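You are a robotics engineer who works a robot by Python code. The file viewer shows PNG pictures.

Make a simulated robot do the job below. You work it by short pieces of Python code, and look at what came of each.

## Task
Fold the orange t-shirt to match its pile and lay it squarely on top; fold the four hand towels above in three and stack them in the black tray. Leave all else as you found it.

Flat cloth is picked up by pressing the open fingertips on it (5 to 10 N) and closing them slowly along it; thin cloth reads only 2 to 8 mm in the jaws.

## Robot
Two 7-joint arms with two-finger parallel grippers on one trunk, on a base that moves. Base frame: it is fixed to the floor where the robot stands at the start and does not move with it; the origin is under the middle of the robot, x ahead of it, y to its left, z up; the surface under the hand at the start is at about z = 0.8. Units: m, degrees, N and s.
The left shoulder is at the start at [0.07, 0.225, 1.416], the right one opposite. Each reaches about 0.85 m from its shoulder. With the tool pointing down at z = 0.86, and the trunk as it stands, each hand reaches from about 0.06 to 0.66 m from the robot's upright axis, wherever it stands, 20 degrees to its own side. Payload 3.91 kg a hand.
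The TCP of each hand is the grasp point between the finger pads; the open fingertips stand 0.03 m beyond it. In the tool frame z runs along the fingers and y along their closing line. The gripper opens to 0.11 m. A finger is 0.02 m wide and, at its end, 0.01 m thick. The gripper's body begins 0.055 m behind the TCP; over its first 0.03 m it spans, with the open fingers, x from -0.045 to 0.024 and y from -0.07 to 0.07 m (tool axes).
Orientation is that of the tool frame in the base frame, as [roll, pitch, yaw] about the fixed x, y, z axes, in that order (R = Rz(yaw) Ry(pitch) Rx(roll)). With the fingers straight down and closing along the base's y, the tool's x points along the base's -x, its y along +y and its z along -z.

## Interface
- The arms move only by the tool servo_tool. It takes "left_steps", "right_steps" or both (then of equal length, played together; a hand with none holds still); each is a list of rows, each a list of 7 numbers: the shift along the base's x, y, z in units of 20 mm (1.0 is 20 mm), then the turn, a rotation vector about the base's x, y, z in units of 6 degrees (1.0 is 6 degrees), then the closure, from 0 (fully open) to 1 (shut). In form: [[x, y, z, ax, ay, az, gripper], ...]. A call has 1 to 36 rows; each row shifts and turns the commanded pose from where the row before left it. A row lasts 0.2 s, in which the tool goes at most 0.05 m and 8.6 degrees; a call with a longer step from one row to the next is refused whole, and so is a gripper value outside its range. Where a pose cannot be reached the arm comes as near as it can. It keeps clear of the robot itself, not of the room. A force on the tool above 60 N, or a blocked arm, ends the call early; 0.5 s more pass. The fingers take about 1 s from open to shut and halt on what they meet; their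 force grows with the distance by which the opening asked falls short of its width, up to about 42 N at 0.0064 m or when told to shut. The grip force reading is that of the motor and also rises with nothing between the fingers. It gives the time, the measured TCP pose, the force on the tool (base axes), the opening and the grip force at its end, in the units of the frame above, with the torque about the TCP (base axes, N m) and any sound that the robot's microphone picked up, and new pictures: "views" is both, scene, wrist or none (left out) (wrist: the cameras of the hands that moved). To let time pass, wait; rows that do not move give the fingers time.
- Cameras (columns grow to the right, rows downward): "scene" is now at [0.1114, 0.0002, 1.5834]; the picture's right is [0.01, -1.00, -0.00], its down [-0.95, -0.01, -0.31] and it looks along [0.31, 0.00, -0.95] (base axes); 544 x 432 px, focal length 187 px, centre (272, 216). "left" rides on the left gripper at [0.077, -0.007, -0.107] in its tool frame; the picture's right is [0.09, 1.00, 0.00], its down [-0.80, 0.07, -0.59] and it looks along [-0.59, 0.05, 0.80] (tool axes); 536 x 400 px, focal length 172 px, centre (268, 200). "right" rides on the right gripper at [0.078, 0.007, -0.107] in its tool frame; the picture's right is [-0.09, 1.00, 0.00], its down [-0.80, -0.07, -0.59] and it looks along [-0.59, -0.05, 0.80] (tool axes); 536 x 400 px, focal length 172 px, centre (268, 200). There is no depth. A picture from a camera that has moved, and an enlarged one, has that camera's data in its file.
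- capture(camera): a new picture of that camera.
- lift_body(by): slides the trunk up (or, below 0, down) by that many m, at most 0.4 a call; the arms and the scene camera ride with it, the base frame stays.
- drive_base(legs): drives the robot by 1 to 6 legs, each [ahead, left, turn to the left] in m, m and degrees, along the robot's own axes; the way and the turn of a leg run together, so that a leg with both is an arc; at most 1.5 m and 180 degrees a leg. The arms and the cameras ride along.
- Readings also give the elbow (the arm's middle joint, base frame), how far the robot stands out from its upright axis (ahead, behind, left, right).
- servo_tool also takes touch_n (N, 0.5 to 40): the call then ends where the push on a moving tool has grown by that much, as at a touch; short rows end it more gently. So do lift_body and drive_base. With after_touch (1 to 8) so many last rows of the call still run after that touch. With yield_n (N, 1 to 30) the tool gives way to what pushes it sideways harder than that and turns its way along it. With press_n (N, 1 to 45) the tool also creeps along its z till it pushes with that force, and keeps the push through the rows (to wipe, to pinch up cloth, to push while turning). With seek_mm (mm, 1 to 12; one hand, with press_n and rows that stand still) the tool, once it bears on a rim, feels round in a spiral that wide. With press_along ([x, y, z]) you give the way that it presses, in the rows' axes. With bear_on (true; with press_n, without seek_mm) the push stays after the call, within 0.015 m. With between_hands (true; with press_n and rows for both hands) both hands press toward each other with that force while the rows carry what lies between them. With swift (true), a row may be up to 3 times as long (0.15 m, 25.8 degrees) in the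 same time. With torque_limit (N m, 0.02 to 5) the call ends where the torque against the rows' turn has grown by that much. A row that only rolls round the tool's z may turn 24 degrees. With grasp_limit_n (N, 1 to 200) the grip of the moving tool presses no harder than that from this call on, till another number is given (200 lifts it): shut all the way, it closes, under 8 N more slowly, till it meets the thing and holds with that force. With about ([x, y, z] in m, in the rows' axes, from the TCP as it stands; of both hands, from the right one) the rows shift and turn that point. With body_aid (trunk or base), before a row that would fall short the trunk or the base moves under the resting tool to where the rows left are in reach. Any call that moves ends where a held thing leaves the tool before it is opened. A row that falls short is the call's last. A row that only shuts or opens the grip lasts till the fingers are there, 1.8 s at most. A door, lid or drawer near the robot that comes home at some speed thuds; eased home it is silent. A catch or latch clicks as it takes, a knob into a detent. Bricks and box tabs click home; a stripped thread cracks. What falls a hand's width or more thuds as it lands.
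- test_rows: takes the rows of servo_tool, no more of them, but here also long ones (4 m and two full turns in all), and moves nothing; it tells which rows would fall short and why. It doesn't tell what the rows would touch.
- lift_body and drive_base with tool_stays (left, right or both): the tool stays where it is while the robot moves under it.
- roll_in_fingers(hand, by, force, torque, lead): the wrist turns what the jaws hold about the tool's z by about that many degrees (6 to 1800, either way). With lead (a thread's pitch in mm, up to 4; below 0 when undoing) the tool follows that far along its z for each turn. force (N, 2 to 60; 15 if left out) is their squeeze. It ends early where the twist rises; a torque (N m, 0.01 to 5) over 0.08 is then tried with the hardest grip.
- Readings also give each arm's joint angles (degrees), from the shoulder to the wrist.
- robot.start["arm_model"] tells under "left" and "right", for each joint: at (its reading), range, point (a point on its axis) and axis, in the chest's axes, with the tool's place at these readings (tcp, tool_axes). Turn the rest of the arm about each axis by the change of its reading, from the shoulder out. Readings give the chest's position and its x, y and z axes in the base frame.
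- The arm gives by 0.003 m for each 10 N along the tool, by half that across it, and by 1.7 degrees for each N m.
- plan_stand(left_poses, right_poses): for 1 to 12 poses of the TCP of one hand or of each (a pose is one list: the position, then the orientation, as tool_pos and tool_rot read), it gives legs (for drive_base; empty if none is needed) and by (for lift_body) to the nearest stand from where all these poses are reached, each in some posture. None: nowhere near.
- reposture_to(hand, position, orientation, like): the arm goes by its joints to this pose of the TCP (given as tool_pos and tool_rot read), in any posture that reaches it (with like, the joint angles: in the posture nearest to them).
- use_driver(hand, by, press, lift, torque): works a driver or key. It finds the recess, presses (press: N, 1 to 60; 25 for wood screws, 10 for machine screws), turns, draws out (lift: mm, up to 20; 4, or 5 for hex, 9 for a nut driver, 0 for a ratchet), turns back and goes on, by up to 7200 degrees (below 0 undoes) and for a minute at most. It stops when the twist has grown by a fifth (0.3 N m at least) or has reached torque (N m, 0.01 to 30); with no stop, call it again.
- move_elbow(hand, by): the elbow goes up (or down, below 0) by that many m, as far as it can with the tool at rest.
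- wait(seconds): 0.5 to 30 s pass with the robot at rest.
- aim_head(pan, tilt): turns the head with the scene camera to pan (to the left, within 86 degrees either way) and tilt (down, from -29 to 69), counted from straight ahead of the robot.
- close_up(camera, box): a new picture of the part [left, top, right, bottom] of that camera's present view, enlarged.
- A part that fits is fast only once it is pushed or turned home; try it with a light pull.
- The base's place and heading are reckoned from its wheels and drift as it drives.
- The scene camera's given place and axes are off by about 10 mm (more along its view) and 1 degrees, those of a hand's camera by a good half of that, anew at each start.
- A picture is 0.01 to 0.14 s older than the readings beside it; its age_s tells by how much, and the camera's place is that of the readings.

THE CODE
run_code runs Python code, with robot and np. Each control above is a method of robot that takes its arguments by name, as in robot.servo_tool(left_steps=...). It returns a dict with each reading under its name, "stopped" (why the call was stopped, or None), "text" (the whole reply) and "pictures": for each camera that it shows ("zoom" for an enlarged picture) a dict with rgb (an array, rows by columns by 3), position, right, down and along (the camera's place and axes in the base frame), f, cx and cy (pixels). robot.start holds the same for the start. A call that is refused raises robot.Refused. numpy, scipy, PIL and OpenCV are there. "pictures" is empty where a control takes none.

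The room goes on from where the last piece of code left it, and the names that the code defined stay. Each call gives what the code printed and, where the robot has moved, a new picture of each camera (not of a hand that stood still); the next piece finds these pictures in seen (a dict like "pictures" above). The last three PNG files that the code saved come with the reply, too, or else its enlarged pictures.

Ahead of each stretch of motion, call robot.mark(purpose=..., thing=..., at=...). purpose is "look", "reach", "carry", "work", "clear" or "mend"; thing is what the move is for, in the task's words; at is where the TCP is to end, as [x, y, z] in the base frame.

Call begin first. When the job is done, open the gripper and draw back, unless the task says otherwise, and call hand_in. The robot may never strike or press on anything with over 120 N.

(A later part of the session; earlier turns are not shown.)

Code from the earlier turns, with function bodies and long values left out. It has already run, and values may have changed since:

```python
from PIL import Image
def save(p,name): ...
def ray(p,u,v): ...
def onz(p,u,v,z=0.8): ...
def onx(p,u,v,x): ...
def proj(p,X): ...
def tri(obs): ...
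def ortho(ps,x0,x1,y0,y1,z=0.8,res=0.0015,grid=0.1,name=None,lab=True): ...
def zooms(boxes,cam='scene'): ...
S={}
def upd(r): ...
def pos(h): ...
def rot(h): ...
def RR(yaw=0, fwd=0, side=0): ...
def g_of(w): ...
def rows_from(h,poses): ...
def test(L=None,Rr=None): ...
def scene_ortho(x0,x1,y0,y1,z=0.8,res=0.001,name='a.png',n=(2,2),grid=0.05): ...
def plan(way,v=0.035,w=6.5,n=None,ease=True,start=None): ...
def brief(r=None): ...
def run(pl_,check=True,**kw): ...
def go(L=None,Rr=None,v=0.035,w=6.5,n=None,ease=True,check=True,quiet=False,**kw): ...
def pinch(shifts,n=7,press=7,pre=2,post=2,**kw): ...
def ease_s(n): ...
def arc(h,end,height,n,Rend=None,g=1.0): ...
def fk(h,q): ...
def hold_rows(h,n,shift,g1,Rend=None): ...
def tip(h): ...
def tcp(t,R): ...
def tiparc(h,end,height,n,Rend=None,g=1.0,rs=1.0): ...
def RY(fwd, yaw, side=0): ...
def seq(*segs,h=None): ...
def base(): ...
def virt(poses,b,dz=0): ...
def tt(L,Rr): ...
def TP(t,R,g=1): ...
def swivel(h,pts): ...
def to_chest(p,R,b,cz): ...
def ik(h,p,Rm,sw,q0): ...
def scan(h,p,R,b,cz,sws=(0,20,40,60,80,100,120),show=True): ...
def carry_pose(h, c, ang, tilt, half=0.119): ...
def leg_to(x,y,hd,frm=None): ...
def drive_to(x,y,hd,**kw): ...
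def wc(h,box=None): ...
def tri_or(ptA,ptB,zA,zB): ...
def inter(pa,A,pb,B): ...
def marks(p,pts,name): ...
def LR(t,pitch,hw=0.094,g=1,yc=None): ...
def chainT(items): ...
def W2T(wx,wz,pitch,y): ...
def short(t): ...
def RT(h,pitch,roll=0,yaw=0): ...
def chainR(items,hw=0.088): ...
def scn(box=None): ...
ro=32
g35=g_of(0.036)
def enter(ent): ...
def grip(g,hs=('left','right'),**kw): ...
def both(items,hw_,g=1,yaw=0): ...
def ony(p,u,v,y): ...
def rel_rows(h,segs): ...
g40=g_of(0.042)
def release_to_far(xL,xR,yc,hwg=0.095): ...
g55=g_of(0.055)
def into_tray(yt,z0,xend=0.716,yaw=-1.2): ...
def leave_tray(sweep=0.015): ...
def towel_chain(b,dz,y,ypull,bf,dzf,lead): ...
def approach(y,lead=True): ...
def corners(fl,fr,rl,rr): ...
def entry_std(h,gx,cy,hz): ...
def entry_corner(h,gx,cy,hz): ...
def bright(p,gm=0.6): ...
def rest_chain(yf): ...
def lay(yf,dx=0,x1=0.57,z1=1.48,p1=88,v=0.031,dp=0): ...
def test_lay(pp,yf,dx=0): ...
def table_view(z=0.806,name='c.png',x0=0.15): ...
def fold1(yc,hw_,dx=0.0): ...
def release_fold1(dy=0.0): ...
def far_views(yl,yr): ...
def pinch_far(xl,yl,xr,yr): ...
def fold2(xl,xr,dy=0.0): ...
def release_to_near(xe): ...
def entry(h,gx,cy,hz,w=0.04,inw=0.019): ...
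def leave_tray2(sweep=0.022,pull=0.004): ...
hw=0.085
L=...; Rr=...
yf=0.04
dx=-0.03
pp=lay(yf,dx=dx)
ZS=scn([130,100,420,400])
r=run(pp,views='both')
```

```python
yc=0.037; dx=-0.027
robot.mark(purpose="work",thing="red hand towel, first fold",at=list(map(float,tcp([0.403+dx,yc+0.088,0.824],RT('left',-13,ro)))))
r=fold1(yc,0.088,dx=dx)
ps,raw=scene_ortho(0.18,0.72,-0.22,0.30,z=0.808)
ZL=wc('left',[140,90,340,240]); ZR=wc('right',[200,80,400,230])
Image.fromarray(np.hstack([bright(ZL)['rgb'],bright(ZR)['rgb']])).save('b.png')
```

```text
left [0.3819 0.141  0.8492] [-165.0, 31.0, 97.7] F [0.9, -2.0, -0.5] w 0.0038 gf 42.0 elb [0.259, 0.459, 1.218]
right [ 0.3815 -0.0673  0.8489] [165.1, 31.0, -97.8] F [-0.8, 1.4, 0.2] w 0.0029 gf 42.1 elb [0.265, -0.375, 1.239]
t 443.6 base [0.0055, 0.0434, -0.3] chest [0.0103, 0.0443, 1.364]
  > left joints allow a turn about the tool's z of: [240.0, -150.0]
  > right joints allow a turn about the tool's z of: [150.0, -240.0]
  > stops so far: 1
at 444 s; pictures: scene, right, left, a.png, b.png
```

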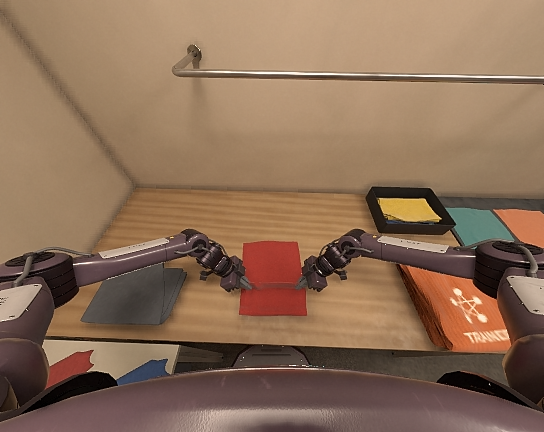

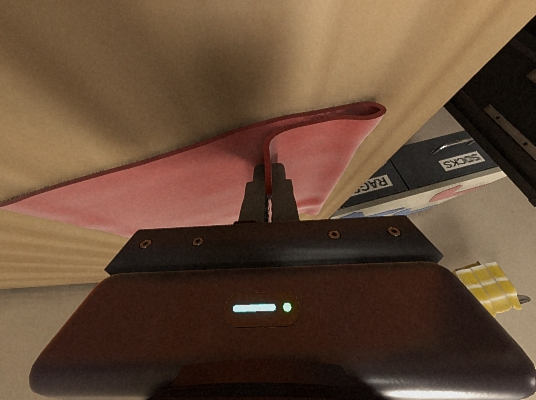

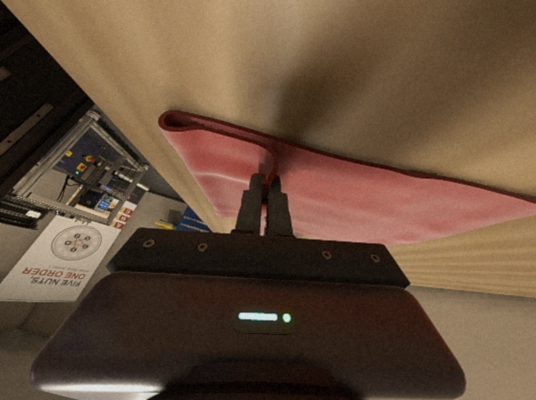

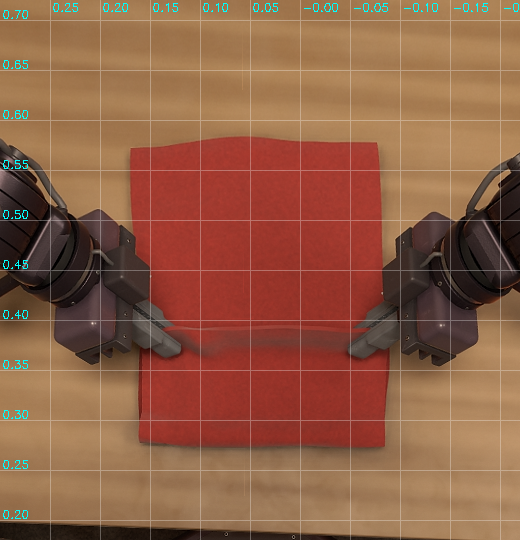

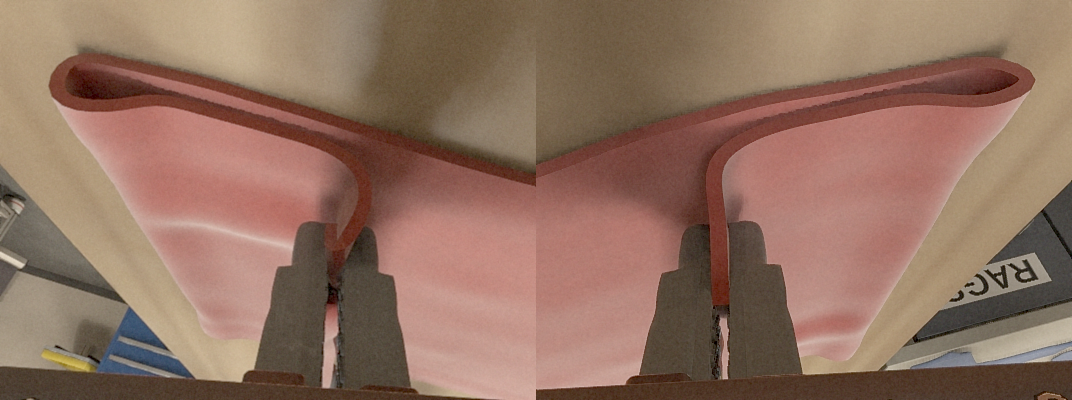

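```python
robot.mark(purpose="reach",thing="red hand towel, far edge",at=list(map(float,tcp([0.565,0.143,0.835],RT('left',-3,0)))))
r=release_to_far(0.581,0.585,0.046,hwg=0.097); brief(r)
far_views(0.143,-0.051)
ps,raw=scene_ortho(0.18,0.72,-0.22,0.30,z=0.808,name='c.png')
```

```text
left [0.5661 0.143  0.8645] [-176.7, 0.0, 90.1] F [-1.3, -1.1, 0.7] w 0.0418 gf 0.0 elb [0.356, 0.279, 1.254]
right [ 0.571  -0.0509  0.8642] [176.9, -0.1, -90.3] F [-1.1, 1.2, -0.7] w 0.0419 gf 0.0 elb [0.355, -0.174, 1.262]
t 447.9 base [0.0054, 0.0434, -0.3] chest [0.012, 0.0444, 1.3648]
  > left joints allow a turn about the tool's z of: [240.0, -270.0]
  > right joints allow a turn about the tool's z of: [270.0, -240.0]
  > stops so far: 1
views start at y 0.213 0.01900000000000001
at 448 s; pictures: scene, right, left, a.png, b.png, c.png
```

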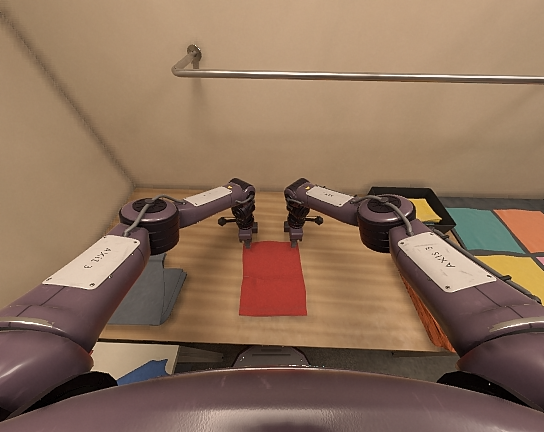

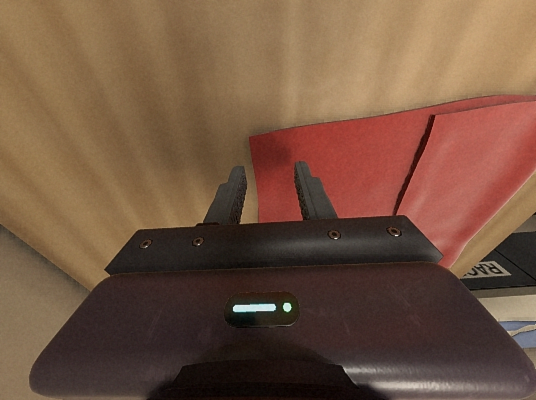

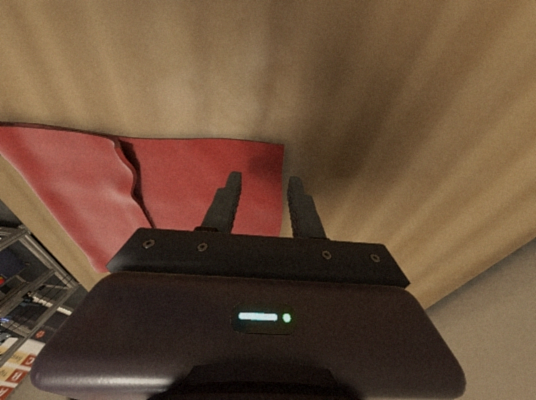

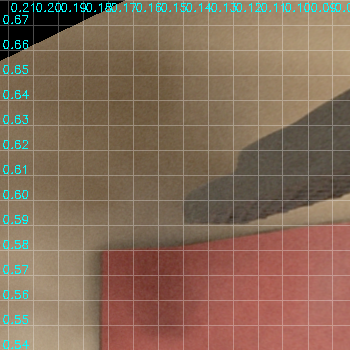

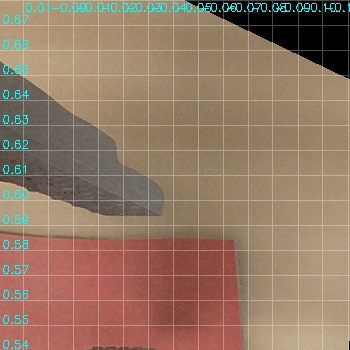

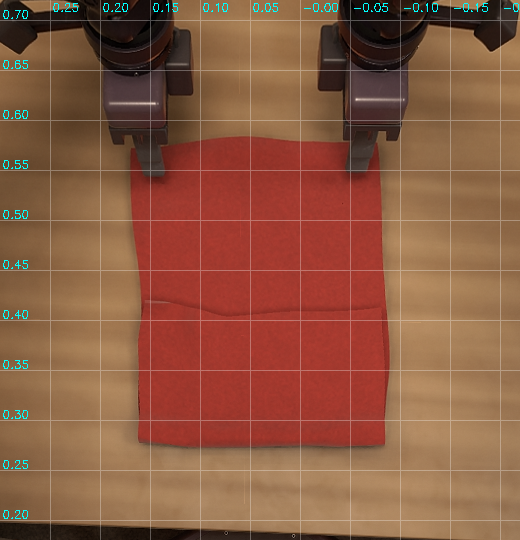

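```python
robot.mark(purpose="reach",thing="red hand towel, far edge",at=list(map(float,tcp([0.548,0.147,0.805],RT('left',-3,0)))))
r=pinch_far(0.581,0.147,0.584,-0.050)
ZL=wc('left',[190,110,350,250]); ZR=wc('right',[190,100,350,240])
Image.fromarray(np.hstack([bright(ZL)['rgb'],bright(ZR)['rgb']])).save('a.png')
```

```text
left [0.5504 0.1468 0.8325] [-177.0, 0.2, 90.0] F [1.6, -0.4, 5.7] w 0.0065 gf 11.2 elb [0.349, 0.282, 1.237]
right [ 0.5513 -0.0505  0.8329] [176.9, 0.1, -89.8] F [2.1, 2.8, 5.3] w 0.0071 gf 10.3 elb [0.348, -0.177, 1.244]
t 452.7 base [0.0055, 0.0434, -0.3] chest [0.0106, 0.0446, 1.3649]
  > left joints allow a turn about the tool's z of: [240.0, -260.0]
  > right joints allow a turn about the tool's z of: [260.0, -240.0]
  > stops so far: 1
[0.5488 0.1467 0.8025] [ 0.5497 -0.0505  0.8029]
at 453 s; pictures: scene, right, left, a.png
```

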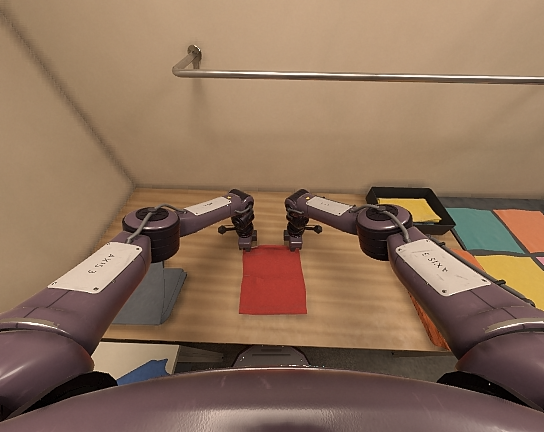

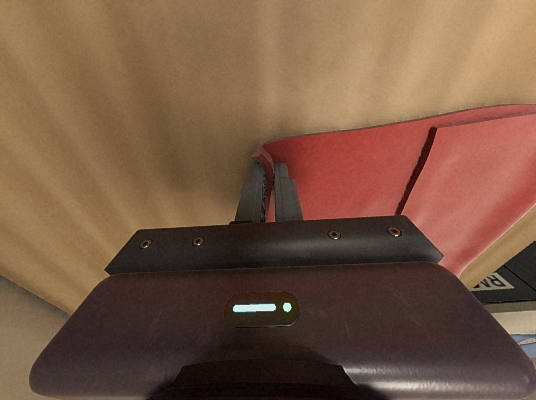

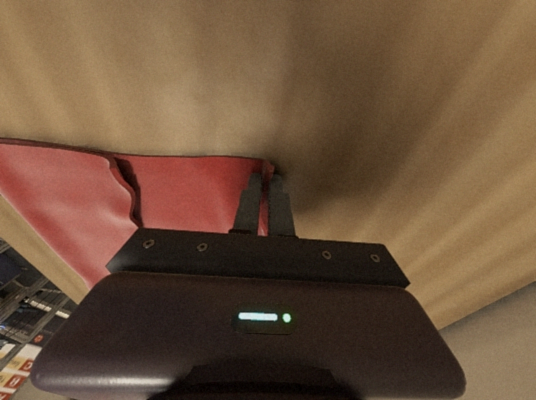

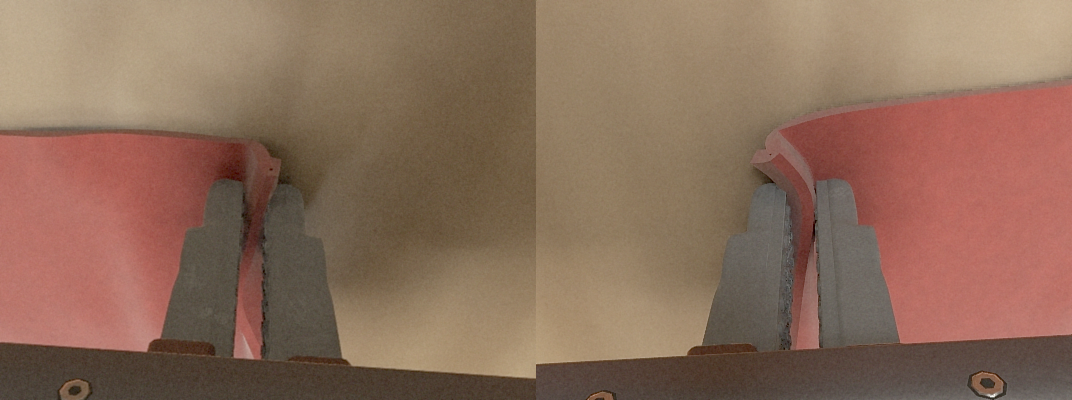

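```python
robot.mark(purpose="work",thing="red hand towel, second fold",at=list(map(float,tcp([0.324,0.138,0.828],RT('left',35,0)))))
r=fold2(0.284,0.282,dy=-0.009); brief(r)
ps,raw=scene_ortho(0.18,0.62,-0.22,0.30,z=0.812,name='c.png')
ZL=wc('left',[215,130,345,230]); ZR=wc('right',[190,115,330,220])
Image.fromarray(np.hstack([bright(ZL)['rgb'],bright(ZR)['rgb']])).save('a.png')
```

```text
left [0.3072 0.1377 0.849 ] [145.2, 0.2, 90.3] F [-2.3, 0.7, -0.9] w 0.0053 gf 6.8 elb [0.33, 0.371, 1.238]
right [ 0.3065 -0.0591  0.8493] [-145.0, 0.0, -90.3] F [-0.2, 1.6, -0.7] w 0.0058 gf 4.4 elb [0.332, -0.278, 1.248]
t 457.3 base [0.0054, 0.0434, -0.3] chest [0.0094, 0.0444, 1.365]
  > left joints allow a turn about the tool's z of: [280.0, -280.0]
  > right joints allow a turn about the tool's z of: [280.0, -280.0]
  > stops so far: 1
at 457 s; pictures: scene, right, left, c.png, a.png
```

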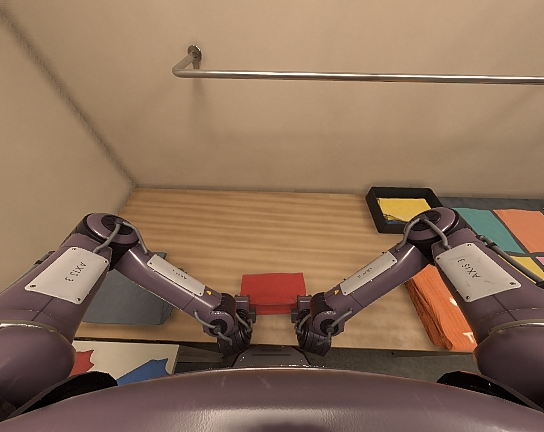

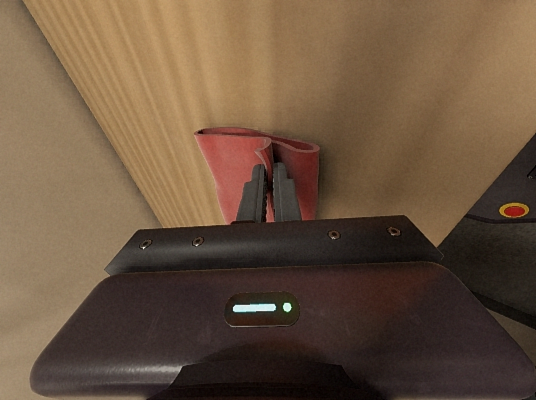

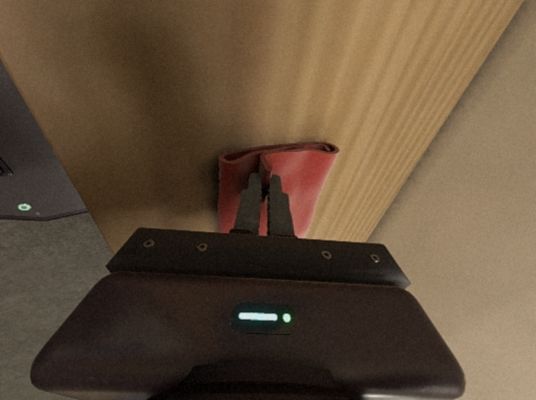

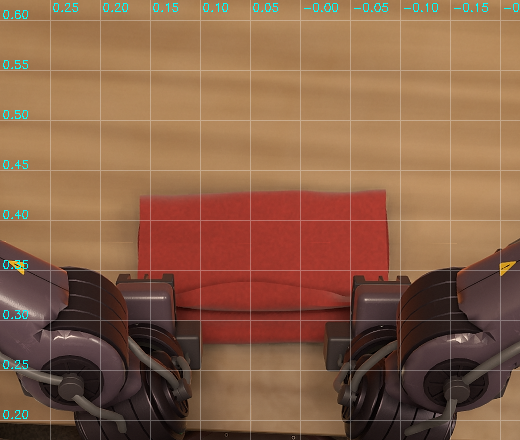

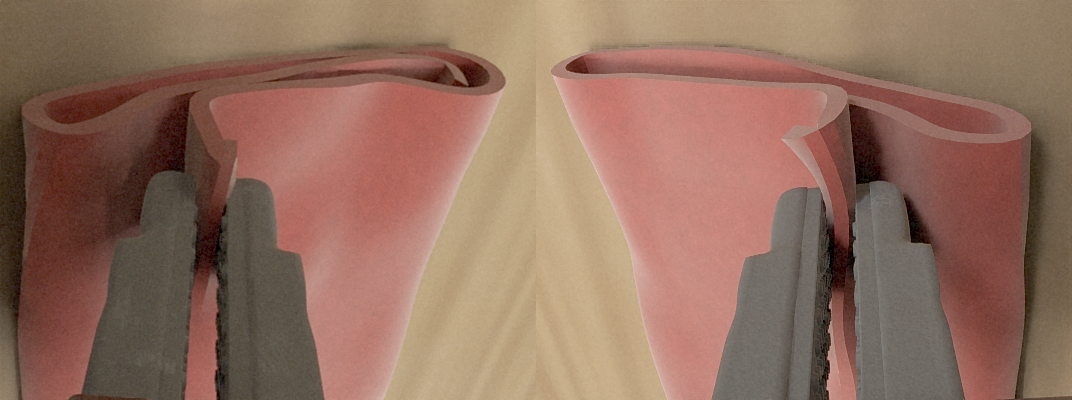

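```python
xe=0.286
pp={}
for h,s in (('left',1),('right',-1)):
    t=tip(h); R=RT(h,43,0)
    pp[h]=seq((t+[-0.003,s*0.004,0.003],R,1.0,3),(t+[-0.006,s*0.004,0.010],R,g35,3),(t+[-0.006,s*0.004,0.010],R,g35,1),(t+[-0.037,0,0.014],RT(h,28,0),g40,4),([xe+0.008,t[1]-s*0.004,0.856],RT(h,16,0),g55,3),([xe+0.014,t[1]-s*0.005,0.853],RT(h,15,0),g55,1),h=h)
robot.mark(purpose="clear",thing="red hand towel, second fold",at=list(map(float,pp['left'][-1][0])))
r=run(pp,views='both'); brief(r)
ps,raw=scene_ortho(0.18,0.62,-0.22,0.30,z=0.812,name='c.png')
ZL=wc('left',[190,100,410,250]); ZR=wc('right',[130,90,350,240])
Image.fromarray(np.hstack([bright(ZL)['rgb'],bright(ZR)['rgb']])).save('a.png')
```

```text
left [0.2914 0.1328 0.8824] [164.6, 0.2, 89.8] F [0.3, 0.6, -1.5] w 0.0553 gf 0.1 elb [0.239, 0.439, 1.177]
right [ 0.2918 -0.0544  0.8826] [-164.8, 0.3, -89.9] F [-0.9, 1.0, -0.8] w 0.0545 gf 0.1 elb [0.324, -0.311, 1.263]
t 460.9 base [0.0055, 0.0434, -0.3] chest [0.0089, 0.0446, 1.3647]
  > left joints allow a turn about the tool's z of: [280.0, -300.0]
  > right joints allow a turn about the tool's z of: [300.0, -270.0]
  > stops so far: 1
at 461 s; pictures: scene, right, left, c.png, a.png
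```

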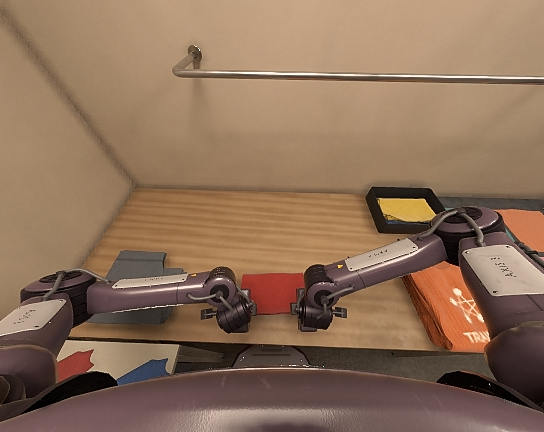

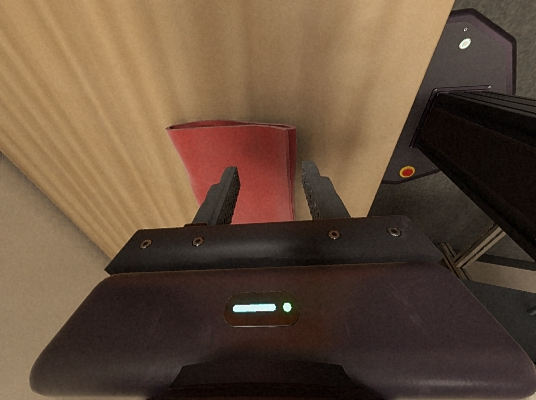

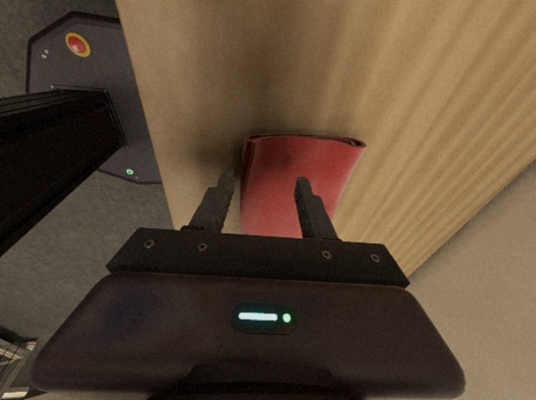

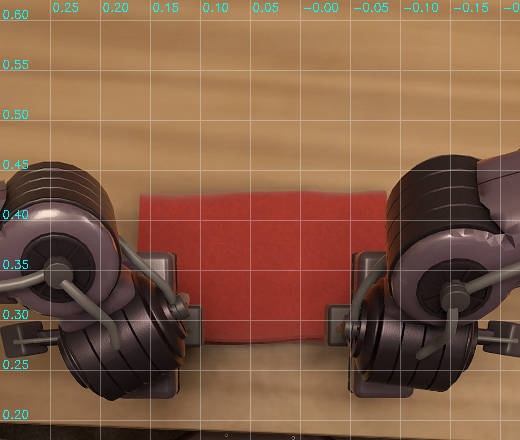

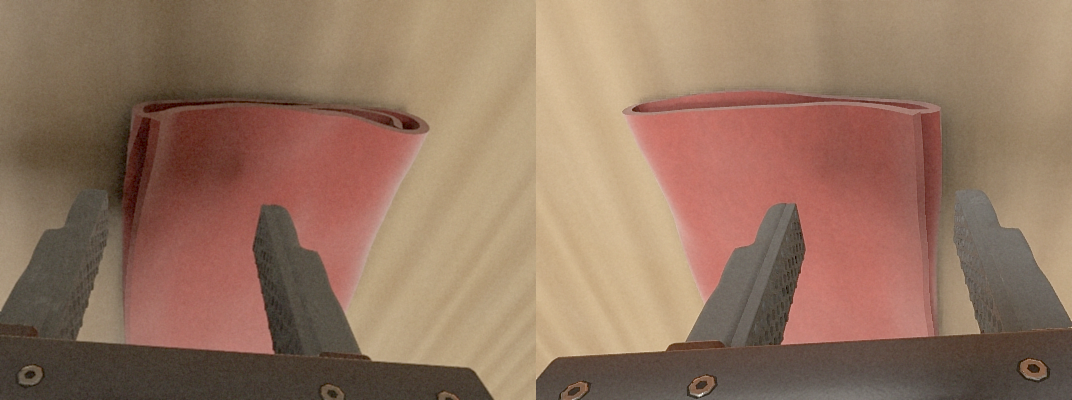

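```python
print('L fold',onz(ZL,133,110,0.808),onz(ZL,123,230,0.808),'R fold',onz(ZR,942-536,110,0.808),onz(ZR,936-536,230,0.808))
robot.mark(purpose="reach",thing="red hand towel, folded",at=list(map(float,tcp([0.309,0.134,0.811],RT('left',15,0)))))
go([TP([0.309,0.134,0.811],RT('left',15,0),g55)],[TP([0.305,-0.055,0.811],RT('right',15,0),g55)],v=0.014,quiet=True)
r=pinch({'left':[0.018,0,0],'right':[0.018,0,0]},n=8,pre=3,press=6)
print(tip('left'),tip('right'))
ZL=wc('left',[200,120,380,255]); ZR=wc('right',[140,110,320,245])
Image.fromarray(np.hstack([bright(ZL)['rgb'],bright(ZR)['rgb']])).save('a.png')
```

```text
L fold [0.2889 0.1618 0.808 ] [0.2841 0.103  0.808 ] R fold [ 0.2813 -0.0788  0.808 ] [ 0.2835 -0.0241  0.808 ]
left [0.3203 0.1332 0.8373] [165.1, 0.0, 89.6] F [-2.0, -2.1, 3.9] w 0.0094 gf 41.8 elb [0.248, 0.433, 1.18]
right [ 0.315  -0.0549  0.8385] [-165.3, 0.2, -89.9] F [-3.1, 1.9, 5.6] w 0.0091 gf 41.4 elb [0.322, -0.306, 1.251]
t 465.5 base [0.0054, 0.0434, -0.3] chest [0.0083, 0.0445, 1.3647]
  > left joints allow a turn about the tool's z of: [260.0, -290.0]
  > right joints allow a turn about the tool's z of: [290.0, -260.0]
  > stops so far: 1
[0.328  0.1331 0.8083] [ 0.3226 -0.0548  0.8095]
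at 466 s; pictures: scene, right, left, a.png
```

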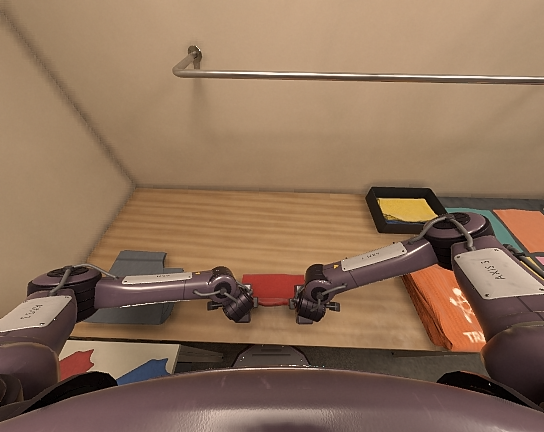

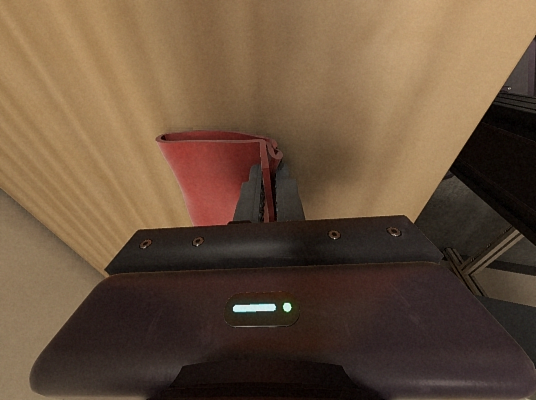

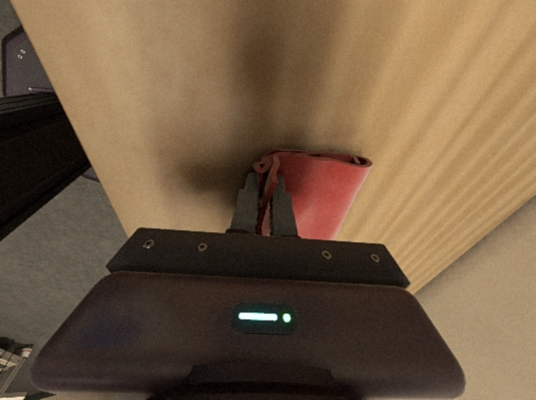

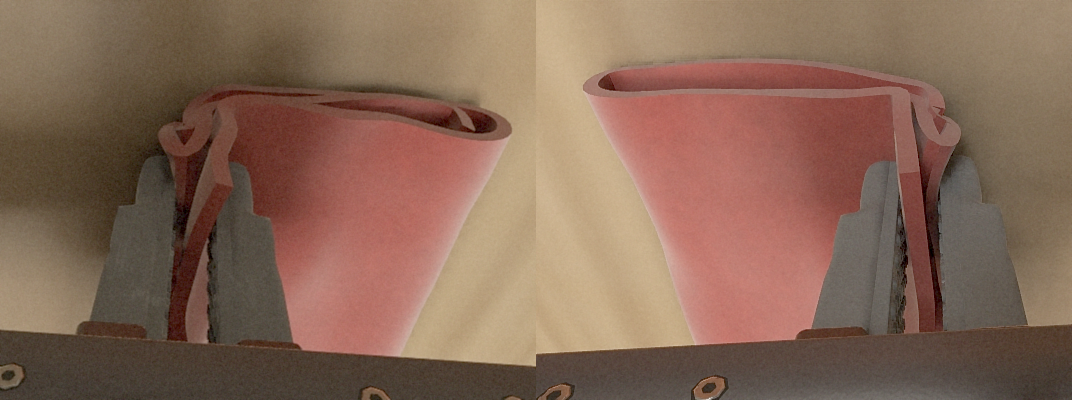

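```python
tl,tr=tip('left'),tip('right'); hw=(tl[1]-tr[1])/2; yc=(tl[1]+tr[1])/2
print(hw,yc)
L,Rr=both([([0.35,yc,0.875],18,0),([0.405,yc,0.965],26,0),([0.444,yc,1.03],35,0)],hw)
robot.mark(purpose="carry",thing="red hand towel, folded",at=list(map(float,L[-1][0])))
r=go(L,Rr,v=0.025)
ZL=wc('left',[180,100,360,240]); ZR=wc('right',[190,100,370,240])
Image.fromarray(np.hstack([bright(ZL)['rgb'],bright(ZR)['rgb']])).save('a.png')
ps,raw=scene_ortho(0.1,0.98,-0.9,-0.3,z=0.88,name='c.png',res=0.0012)
```

```text
0.09396578413040256 0.03918036254079281
left [0.4277 0.134  1.0529] [145.7, 0.2, 90.4] F [0.3, -0.8, -1.8] w 0.009 gf 41.9 elb [0.341, 0.409, 1.337]
right [ 0.4284 -0.0551  1.053 ] [-145.6, -0.3, -90.0] F [0.8, 2.5, 0.5] w 0.0086 gf 42.0 elb [0.3419, -0.313, 1.39]
t 468.6 base [0.0054, 0.0434, -0.3] chest [0.0104, 0.0444, 1.3642]
  > left joints allow a turn about the tool's z of: [290.0, -70.0]
  > right joints allow a turn about the tool's z of: [80.0, -280.0]
  > stops so far: 1
at 470 s; pictures: scene, right, left, a.png, c.png
```

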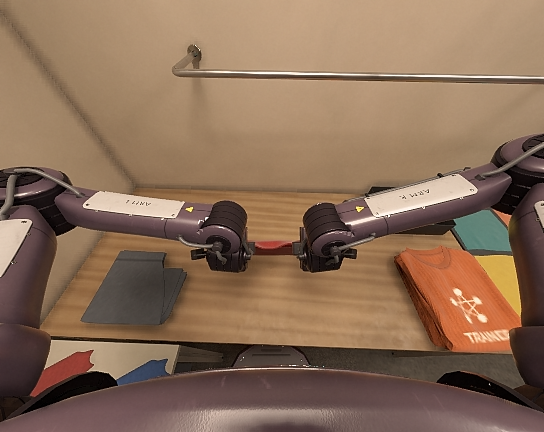

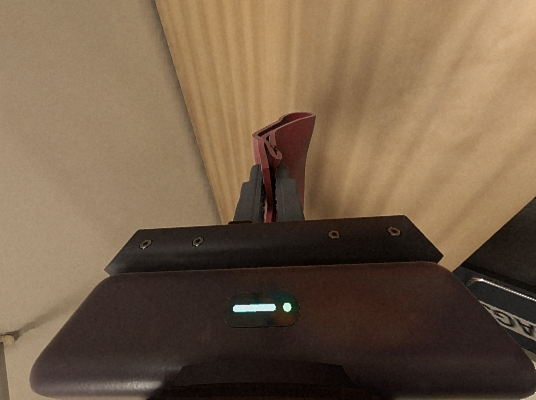

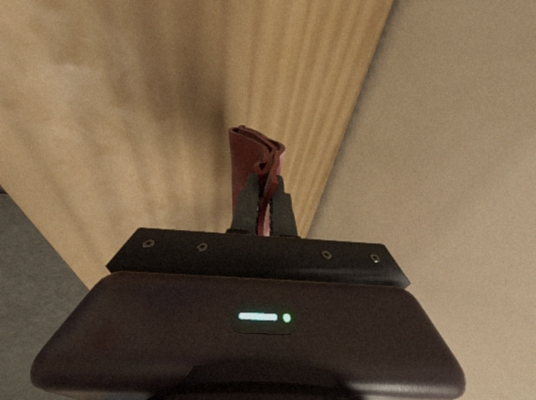

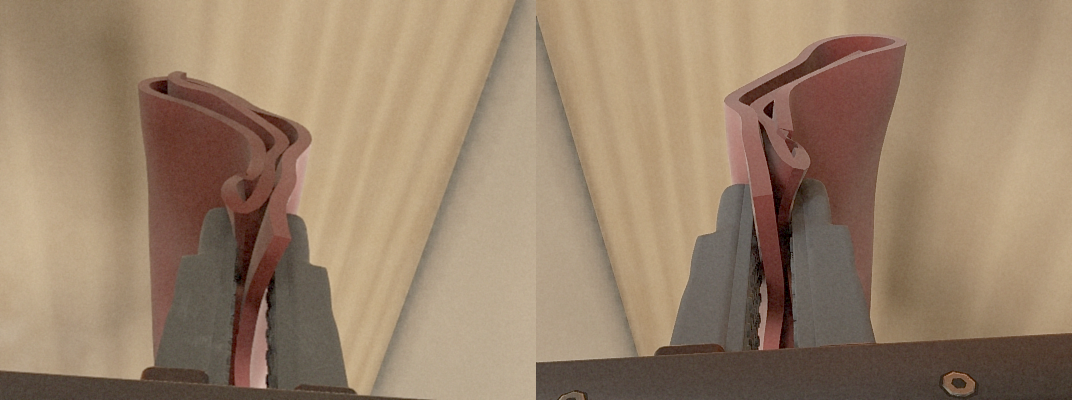

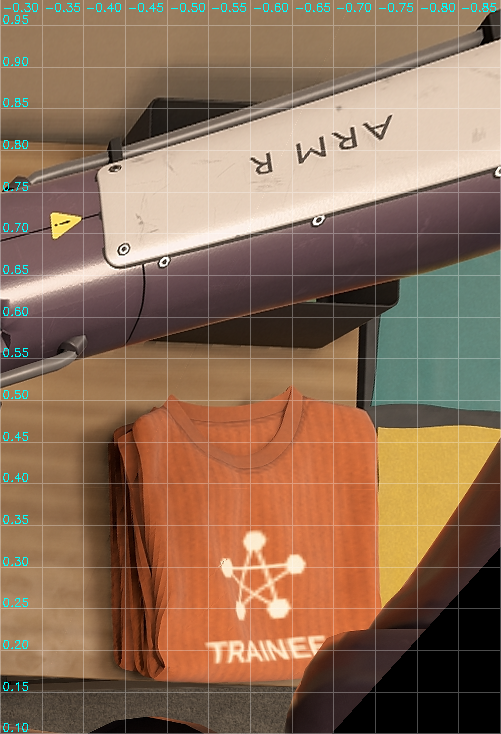

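```python
robot.mark(purpose="carry",thing="red hand towel, folded",at=[0.597,-0.36,1.053])
r=drive_to(0.172,-0.45,0); brief(r)
ps,raw=scene_ortho(0.5,0.98,-0.85,-0.35,z=0.845)
ZR=wc('right',[150,0,400,180]); save(bright(ZR),'b.png')
ortho([bright(wc('right',[130,0,400,190]))],0.60,0.92,-0.80,-0.44,z=0.845,res=0.0007,grid=0.02,name='c.png')
```

```text
left [ 0.5902 -0.364   1.053 ] [145.5, 0.1, 90.7] F [-0.5, -1.6, -0.6] w 0.009 gf 42.4 elb [0.503, -0.092, 1.337]
right [ 0.5921 -0.5531  1.053 ] [-145.0, -0.4, -89.7] F [1.3, 3.0, -0.8] w 0.0086 gf 41.9 elb [0.509, -0.813, 1.389]
t 473.2 base [0.1695, -0.4605, 0.1] chest [0.1737, -0.4562, 1.3642]
  > stops so far: 1
at 473 s; pictures: scene, right, left, a.png, b.png, c.png
```

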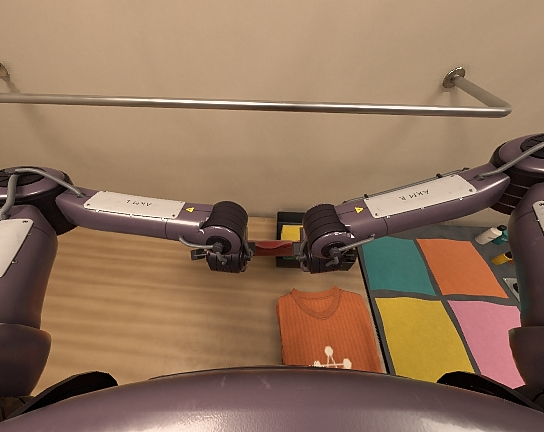

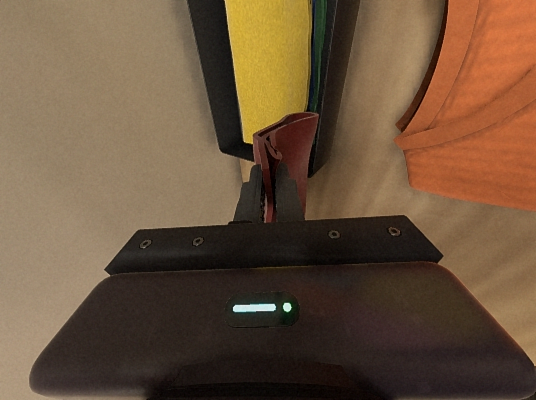

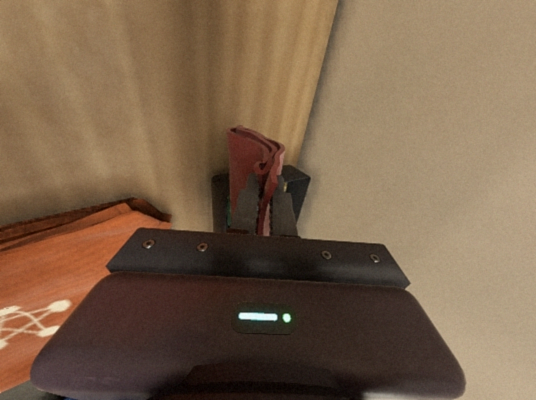

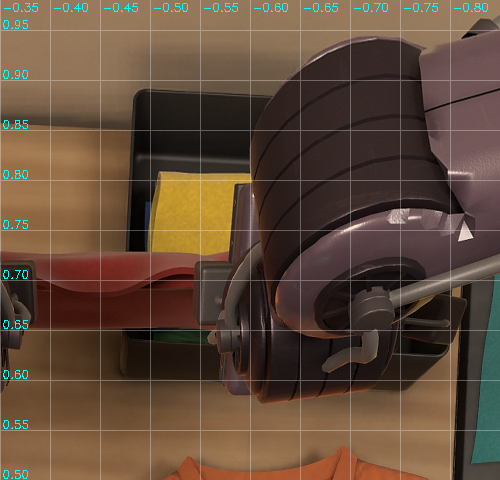

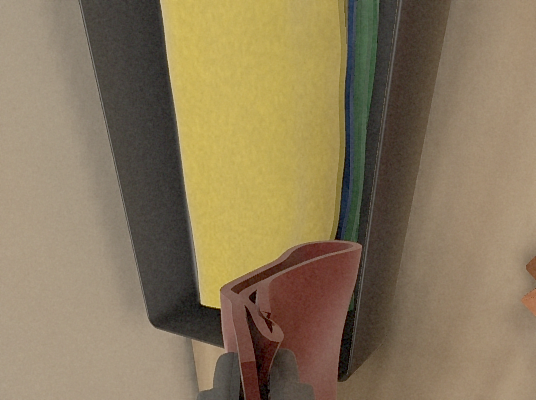

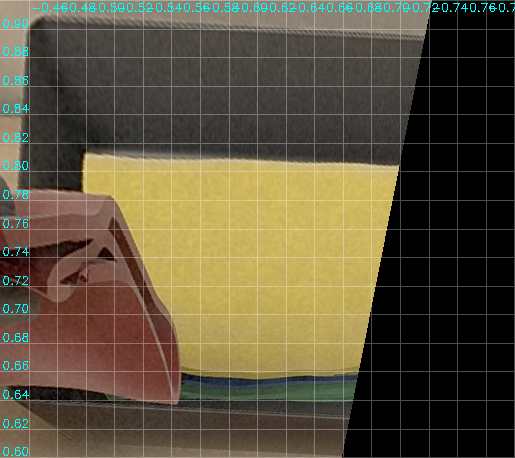

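```python
yt=-0.626; z0=0.848; xend=0.704; yawt=-2.0; d=-0.009
it=[([0.635,yt+0.05,1.045],40,0),([0.715,yt,1.037],45,0),([0.815+d,yt,z0+0.155],47,0),([0.822+d,yt,z0+0.125],45,0),([0.775+d,yt,z0+0.095],35,0),([0.738+d,yt,z0+0.058],24,0),([xend,yt,z0+0.024],15,0)]
L,Rr=both(it,hw,yaw=yawt)
pp=plan({'left':L,'right':Rr},v=0.022,w=6)
robot.mark(purpose="carry",thing="red hand towel, folded",at=list(map(float,pp['left'][-1][0])))
r=run(pp,views='both'); brief(r)
ZL=wc('left',[190,110,400,250]); ZR=wc('right',[140,100,350,240])
Image.fromarray(np.hstack([bright(ZL)['rgb'],bright(ZR)['rgb']])).save('a.png')
ZS=scn([270,205,360,275]); save(ZS,'b.png')
```

```text
left [ 0.6998 -0.5338  0.9014] [165.0, -0.1, 88.0] F [0.1, -0.6, 0.0] w 0.0083 gf 40.5 elb [0.523, -0.295, 1.287]
right [ 0.6931 -0.7212  0.901 ] [-164.8, 0.1, -92.1] F [1.6, 0.8, -1.5] w 0.0083 gf 41.3 elb [0.461, -0.883, 1.332]
t 479.1 base [0.1696, -0.4607, 0.1] chest [0.1751, -0.4611, 1.364]
  > left joints allow a turn about the tool's z of: [260.0, -210.0]
  > right joints allow a turn about the tool's z of: [150.0, -230.0]
  > stops so far: 1
at 479 s; pictures: scene, right, left, a.png, b.png
```

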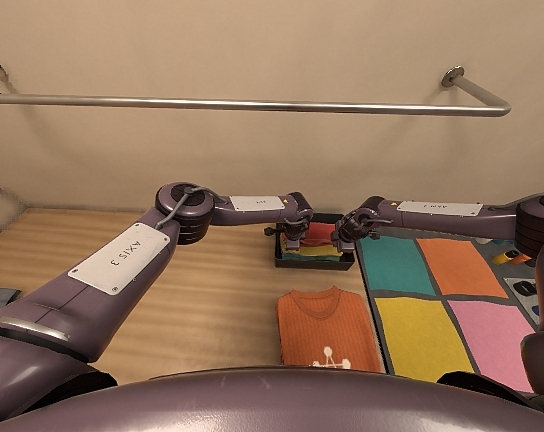

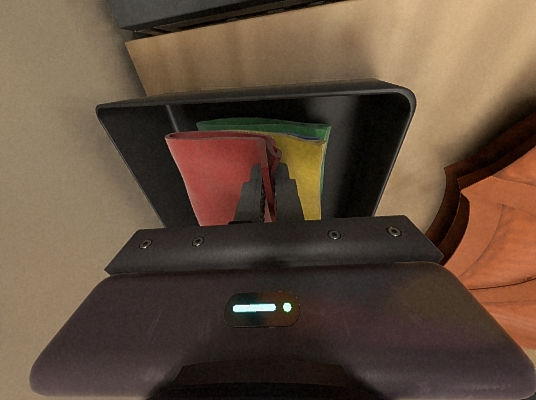

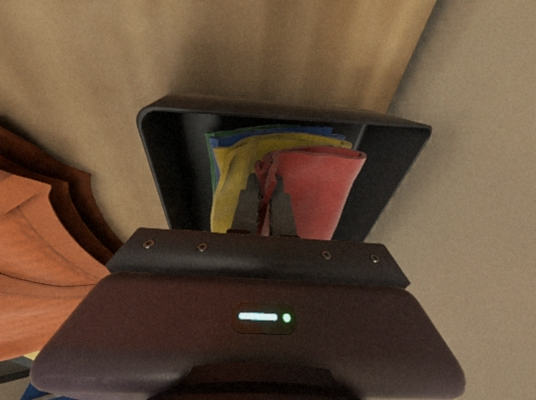

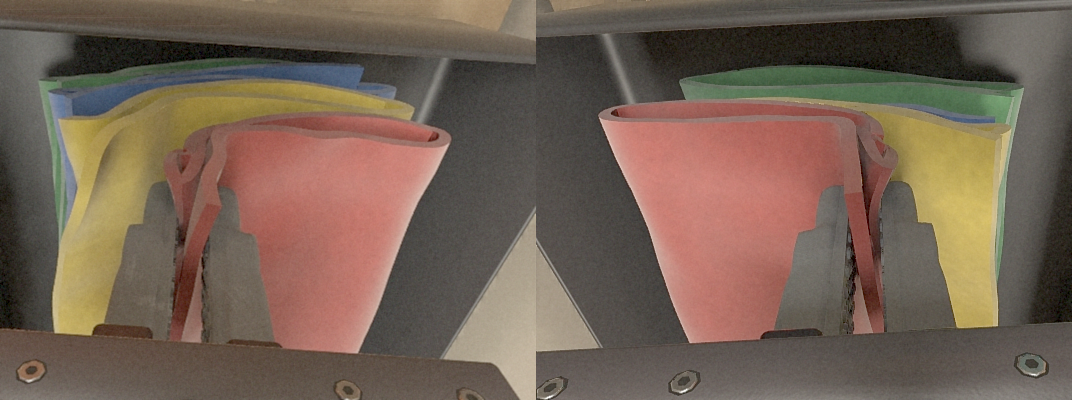

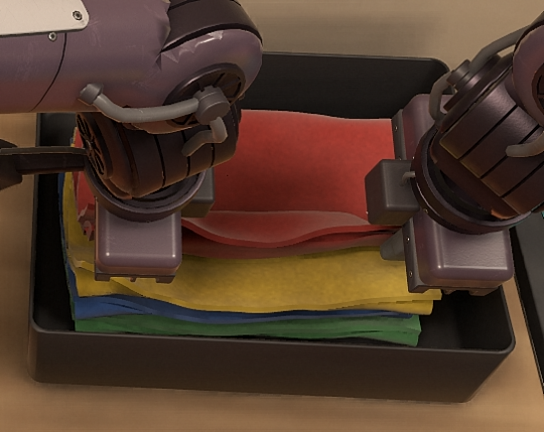

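```python
print('red far L',onz(ZL,451,137,0.861),'yellow far L',onz(ZL,415,108,0.845),'yellow near L',onz(ZL,59,120,0.843))
print('red far R',onz(ZR,599-536,114,0.858),'yellow near R',onz(ZR,1011-536,128,0.845),'green near R',onz(ZR,1023-536,90,0.813))
print('scene red far',onz(ZS,245,110,0.862),onz(ZS,390,119,0.86))
print(tip('left'),tip('right'))
```

```text
red far L [ 0.8239 -0.5157  0.861 ] yellow far L [ 0.815  -0.5085  0.845 ] yellow near L [ 0.666 -0.508  0.843]
red far R [ 0.8107 -0.7532  0.858 ] yellow near R [ 0.654  -0.7371  0.845 ] green near R [ 0.65   -0.7409  0.813 ]
scene red far [ 0.8189 -0.6369  0.862 ] [ 0.8118 -0.7457  0.86  ]
[ 0.7076 -0.534   0.8724] [ 0.701  -0.7214  0.872 ]
at 479 s; pictures: none, as the robot has not moved
```

```python
pp={}
for h,s in (('left',1),('right',-1)):
    t=tip(h)+[-0.007,s*0.002+0.002,0.0]; R=RT(h,26,0,-2); R2=RT(h,14,0,-2)
    pp[h]=seq((t+[0,0,0.003],R,1.0,3),(t+[-0.008,0,0.006],R,g35,3),(t+[-0.008,0,0.006],R,g35,1),(t+[-0.036,0,0.014],R2,g35,4),([t[0]-0.046,t[1],0.93],R2,g35,3),([0.62,t[1],0.96],RT(h,20,12),g35,3),([0.59,t[1],0.965],RT(h,25,18),g35,1),h=h)
# clearance of the near finger to the tray's near wall (rim z 0.88, x about 0.63)
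for h in pp:
    m=[(np.round((p+R.apply([0,0,0.03])+min([R.apply([0,0.028,0]),R.apply([0,-0.028,0])],key=lambda v:v[0]))[[0,2]],3)) for p,R,g in pp[h]]
    print(h,[tuple(map(float,x)) for x in m])
```

```text
left [(0.679, 0.864), (0.677, 0.864), (0.675, 0.863), (0.673, 0.864), (0.67, 0.865), (0.667, 0.866), (0.667, 0.866), (0.66, 0.869), (0.652, 0.873), (0.645, 0.876), (0.637, 0.88), (0.634, 0.894), (0.631, 0.909), (0.627, 0.923), (0.616, 0.932), (0.605, 0.941), (0.594, 0.95), (0.565, 0.953)]
right [(0.672, 0.864), (0.67, 0.863), (0.669, 0.863), (0.666, 0.864), (0.663, 0.865), (0.661, 0.866), (0.661, 0.866), (0.653, 0.869), (0.646, 0.872), (0.638, 0.876), (0.631, 0.879), (0.627, 0.894), (0.624, 0.909), (0.621, 0.923), (0.612, 0.932), (0.603, 0.941), (0.594, 0.95), (0.565, 0.953)]
at 479 s; pictures: none, as the robot has not moved
```

```python
pp={}
for h,s in (('left',1),('right',-1)):
    t=tip(h)+[-0.007,s*0.002+0.002,0.0]; R=RT(h,26,0,-2); R2=RT(h,14,0,-2)
    pp[h]=seq((t+[0,0,0.003],R,1.0,3),(t+[-0.008,0,0.006],R,g35,3),(t+[-0.008,0,0.006],R,g35,1),(t+[-0.028,0,0.015],R2,g35,3),([t[0]-0.044,t[1],0.93],R2,g35,3),([0.62,t[1],0.96],RT(h,20,12),g35,3),([0.59,t[1],0.965],RT(h,25,18),g35,1),h=h)
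robot.mark(purpose="clear",thing="red hand towel, folded",at=list(map(float,pp['left'][-1][0])))
r=run(pp,views='both'); brief(r)
ps,raw=scene_ortho(0.5,0.98,-0.85,-0.35,z=0.86,name='c.png')
ZL=wc('left',[245,70,405,220]); ZR=wc('right',[140,45,310,215])
Image.fromarray(np.hstack([bright(ZL)['rgb'],bright(ZR)['rgb']])).save('a.png')
ZS=scn([270,205,360,275]); save(ZS,'b.png')
```

```text
left [ 0.5769 -0.5213  0.9915] [153.9, 16.2, 82.2] F [-1.4, -0.2, -0.4] w 0.0362 gf 0.0 elb [0.53, -0.167, 1.325]
right [ 0.5781 -0.7311  0.9906] [-154.2, 16.1, -82.0] F [0.4, 0.2, -0.1] w 0.0361 gf 0.2 elb [0.28, -0.981, 1.353]
t 483.8 base [0.1696, -0.4607, 0.1] chest [0.1732, -0.461, 1.3636]
  > left joints allow a turn about the tool's z of: [280.0, -270.0]
  > right joints allow a turn about the tool's z of: [150.0, -190.0]
  > stops so far: 1
at 484 s; pictures: scene, right, left, c.png, a.png, b.png
```

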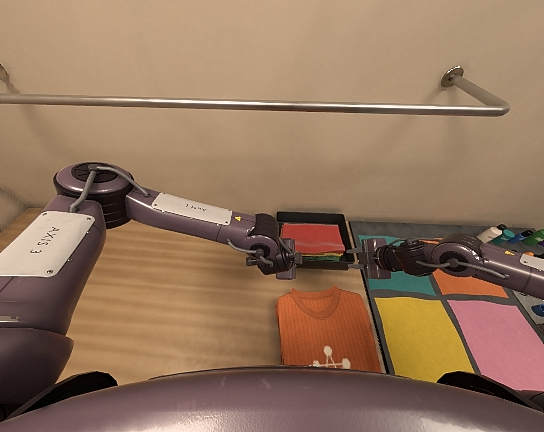

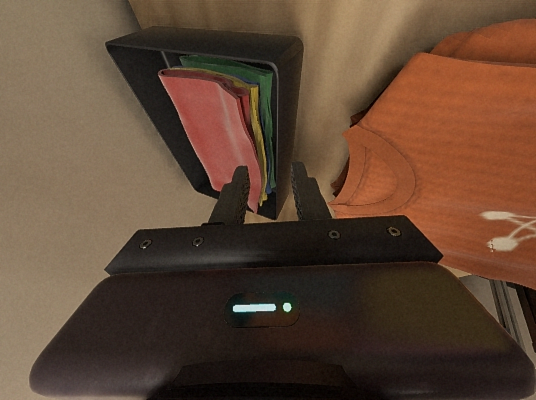

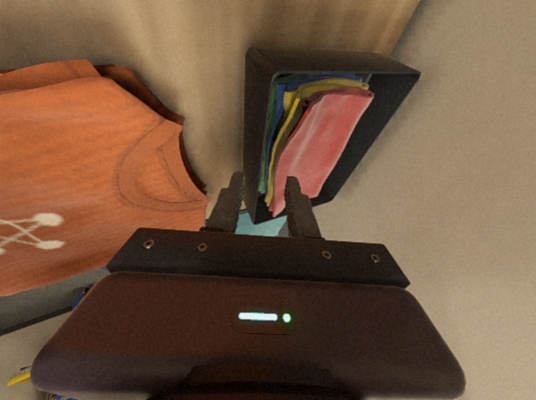

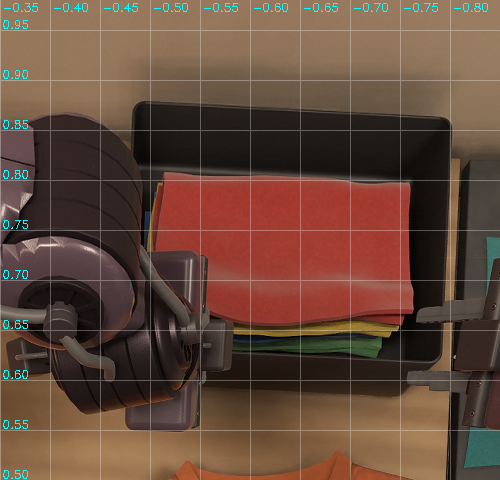

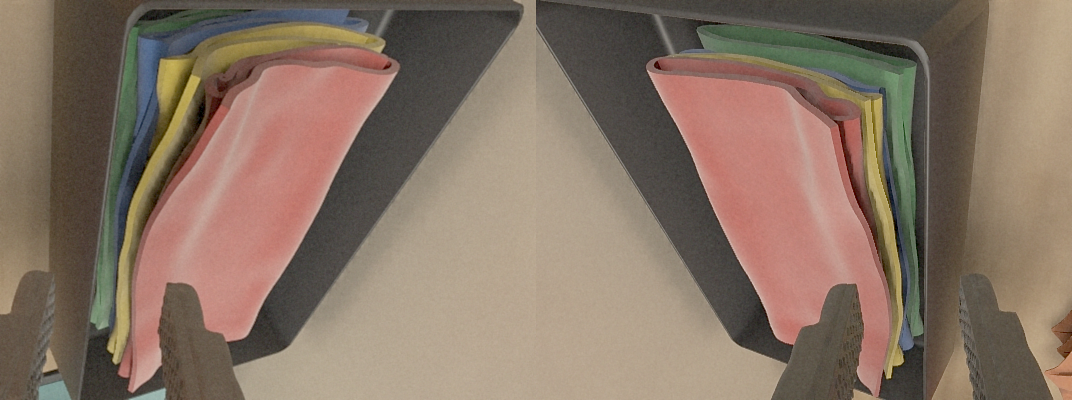

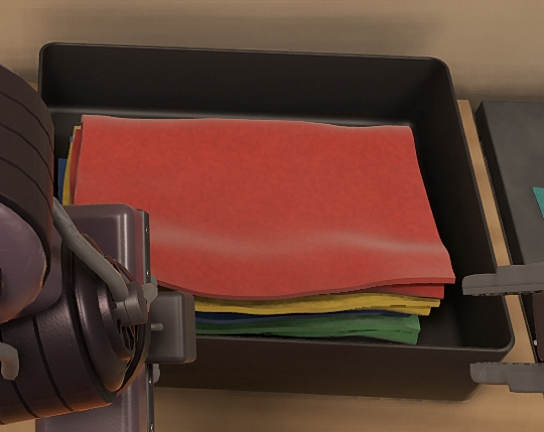

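```python
ZL=wc('left',[265,68,355,136]); ZR=wc('right',[225,165,290,220])
Image.fromarray(np.hstack([bright(ZL)['rgb'],bright(ZR)['rgb']])).save('a.png')
ZL2=wc('left',[250,170,310,222]); ZR2=wc('right',[205,50,285,115])
Image.fromarray(np.hstack([bright(ZL2)['rgb'],bright(ZR2)['rgb']])).save('b.png')
```

```text
at 484 s; pictures: a.png, b.png
```

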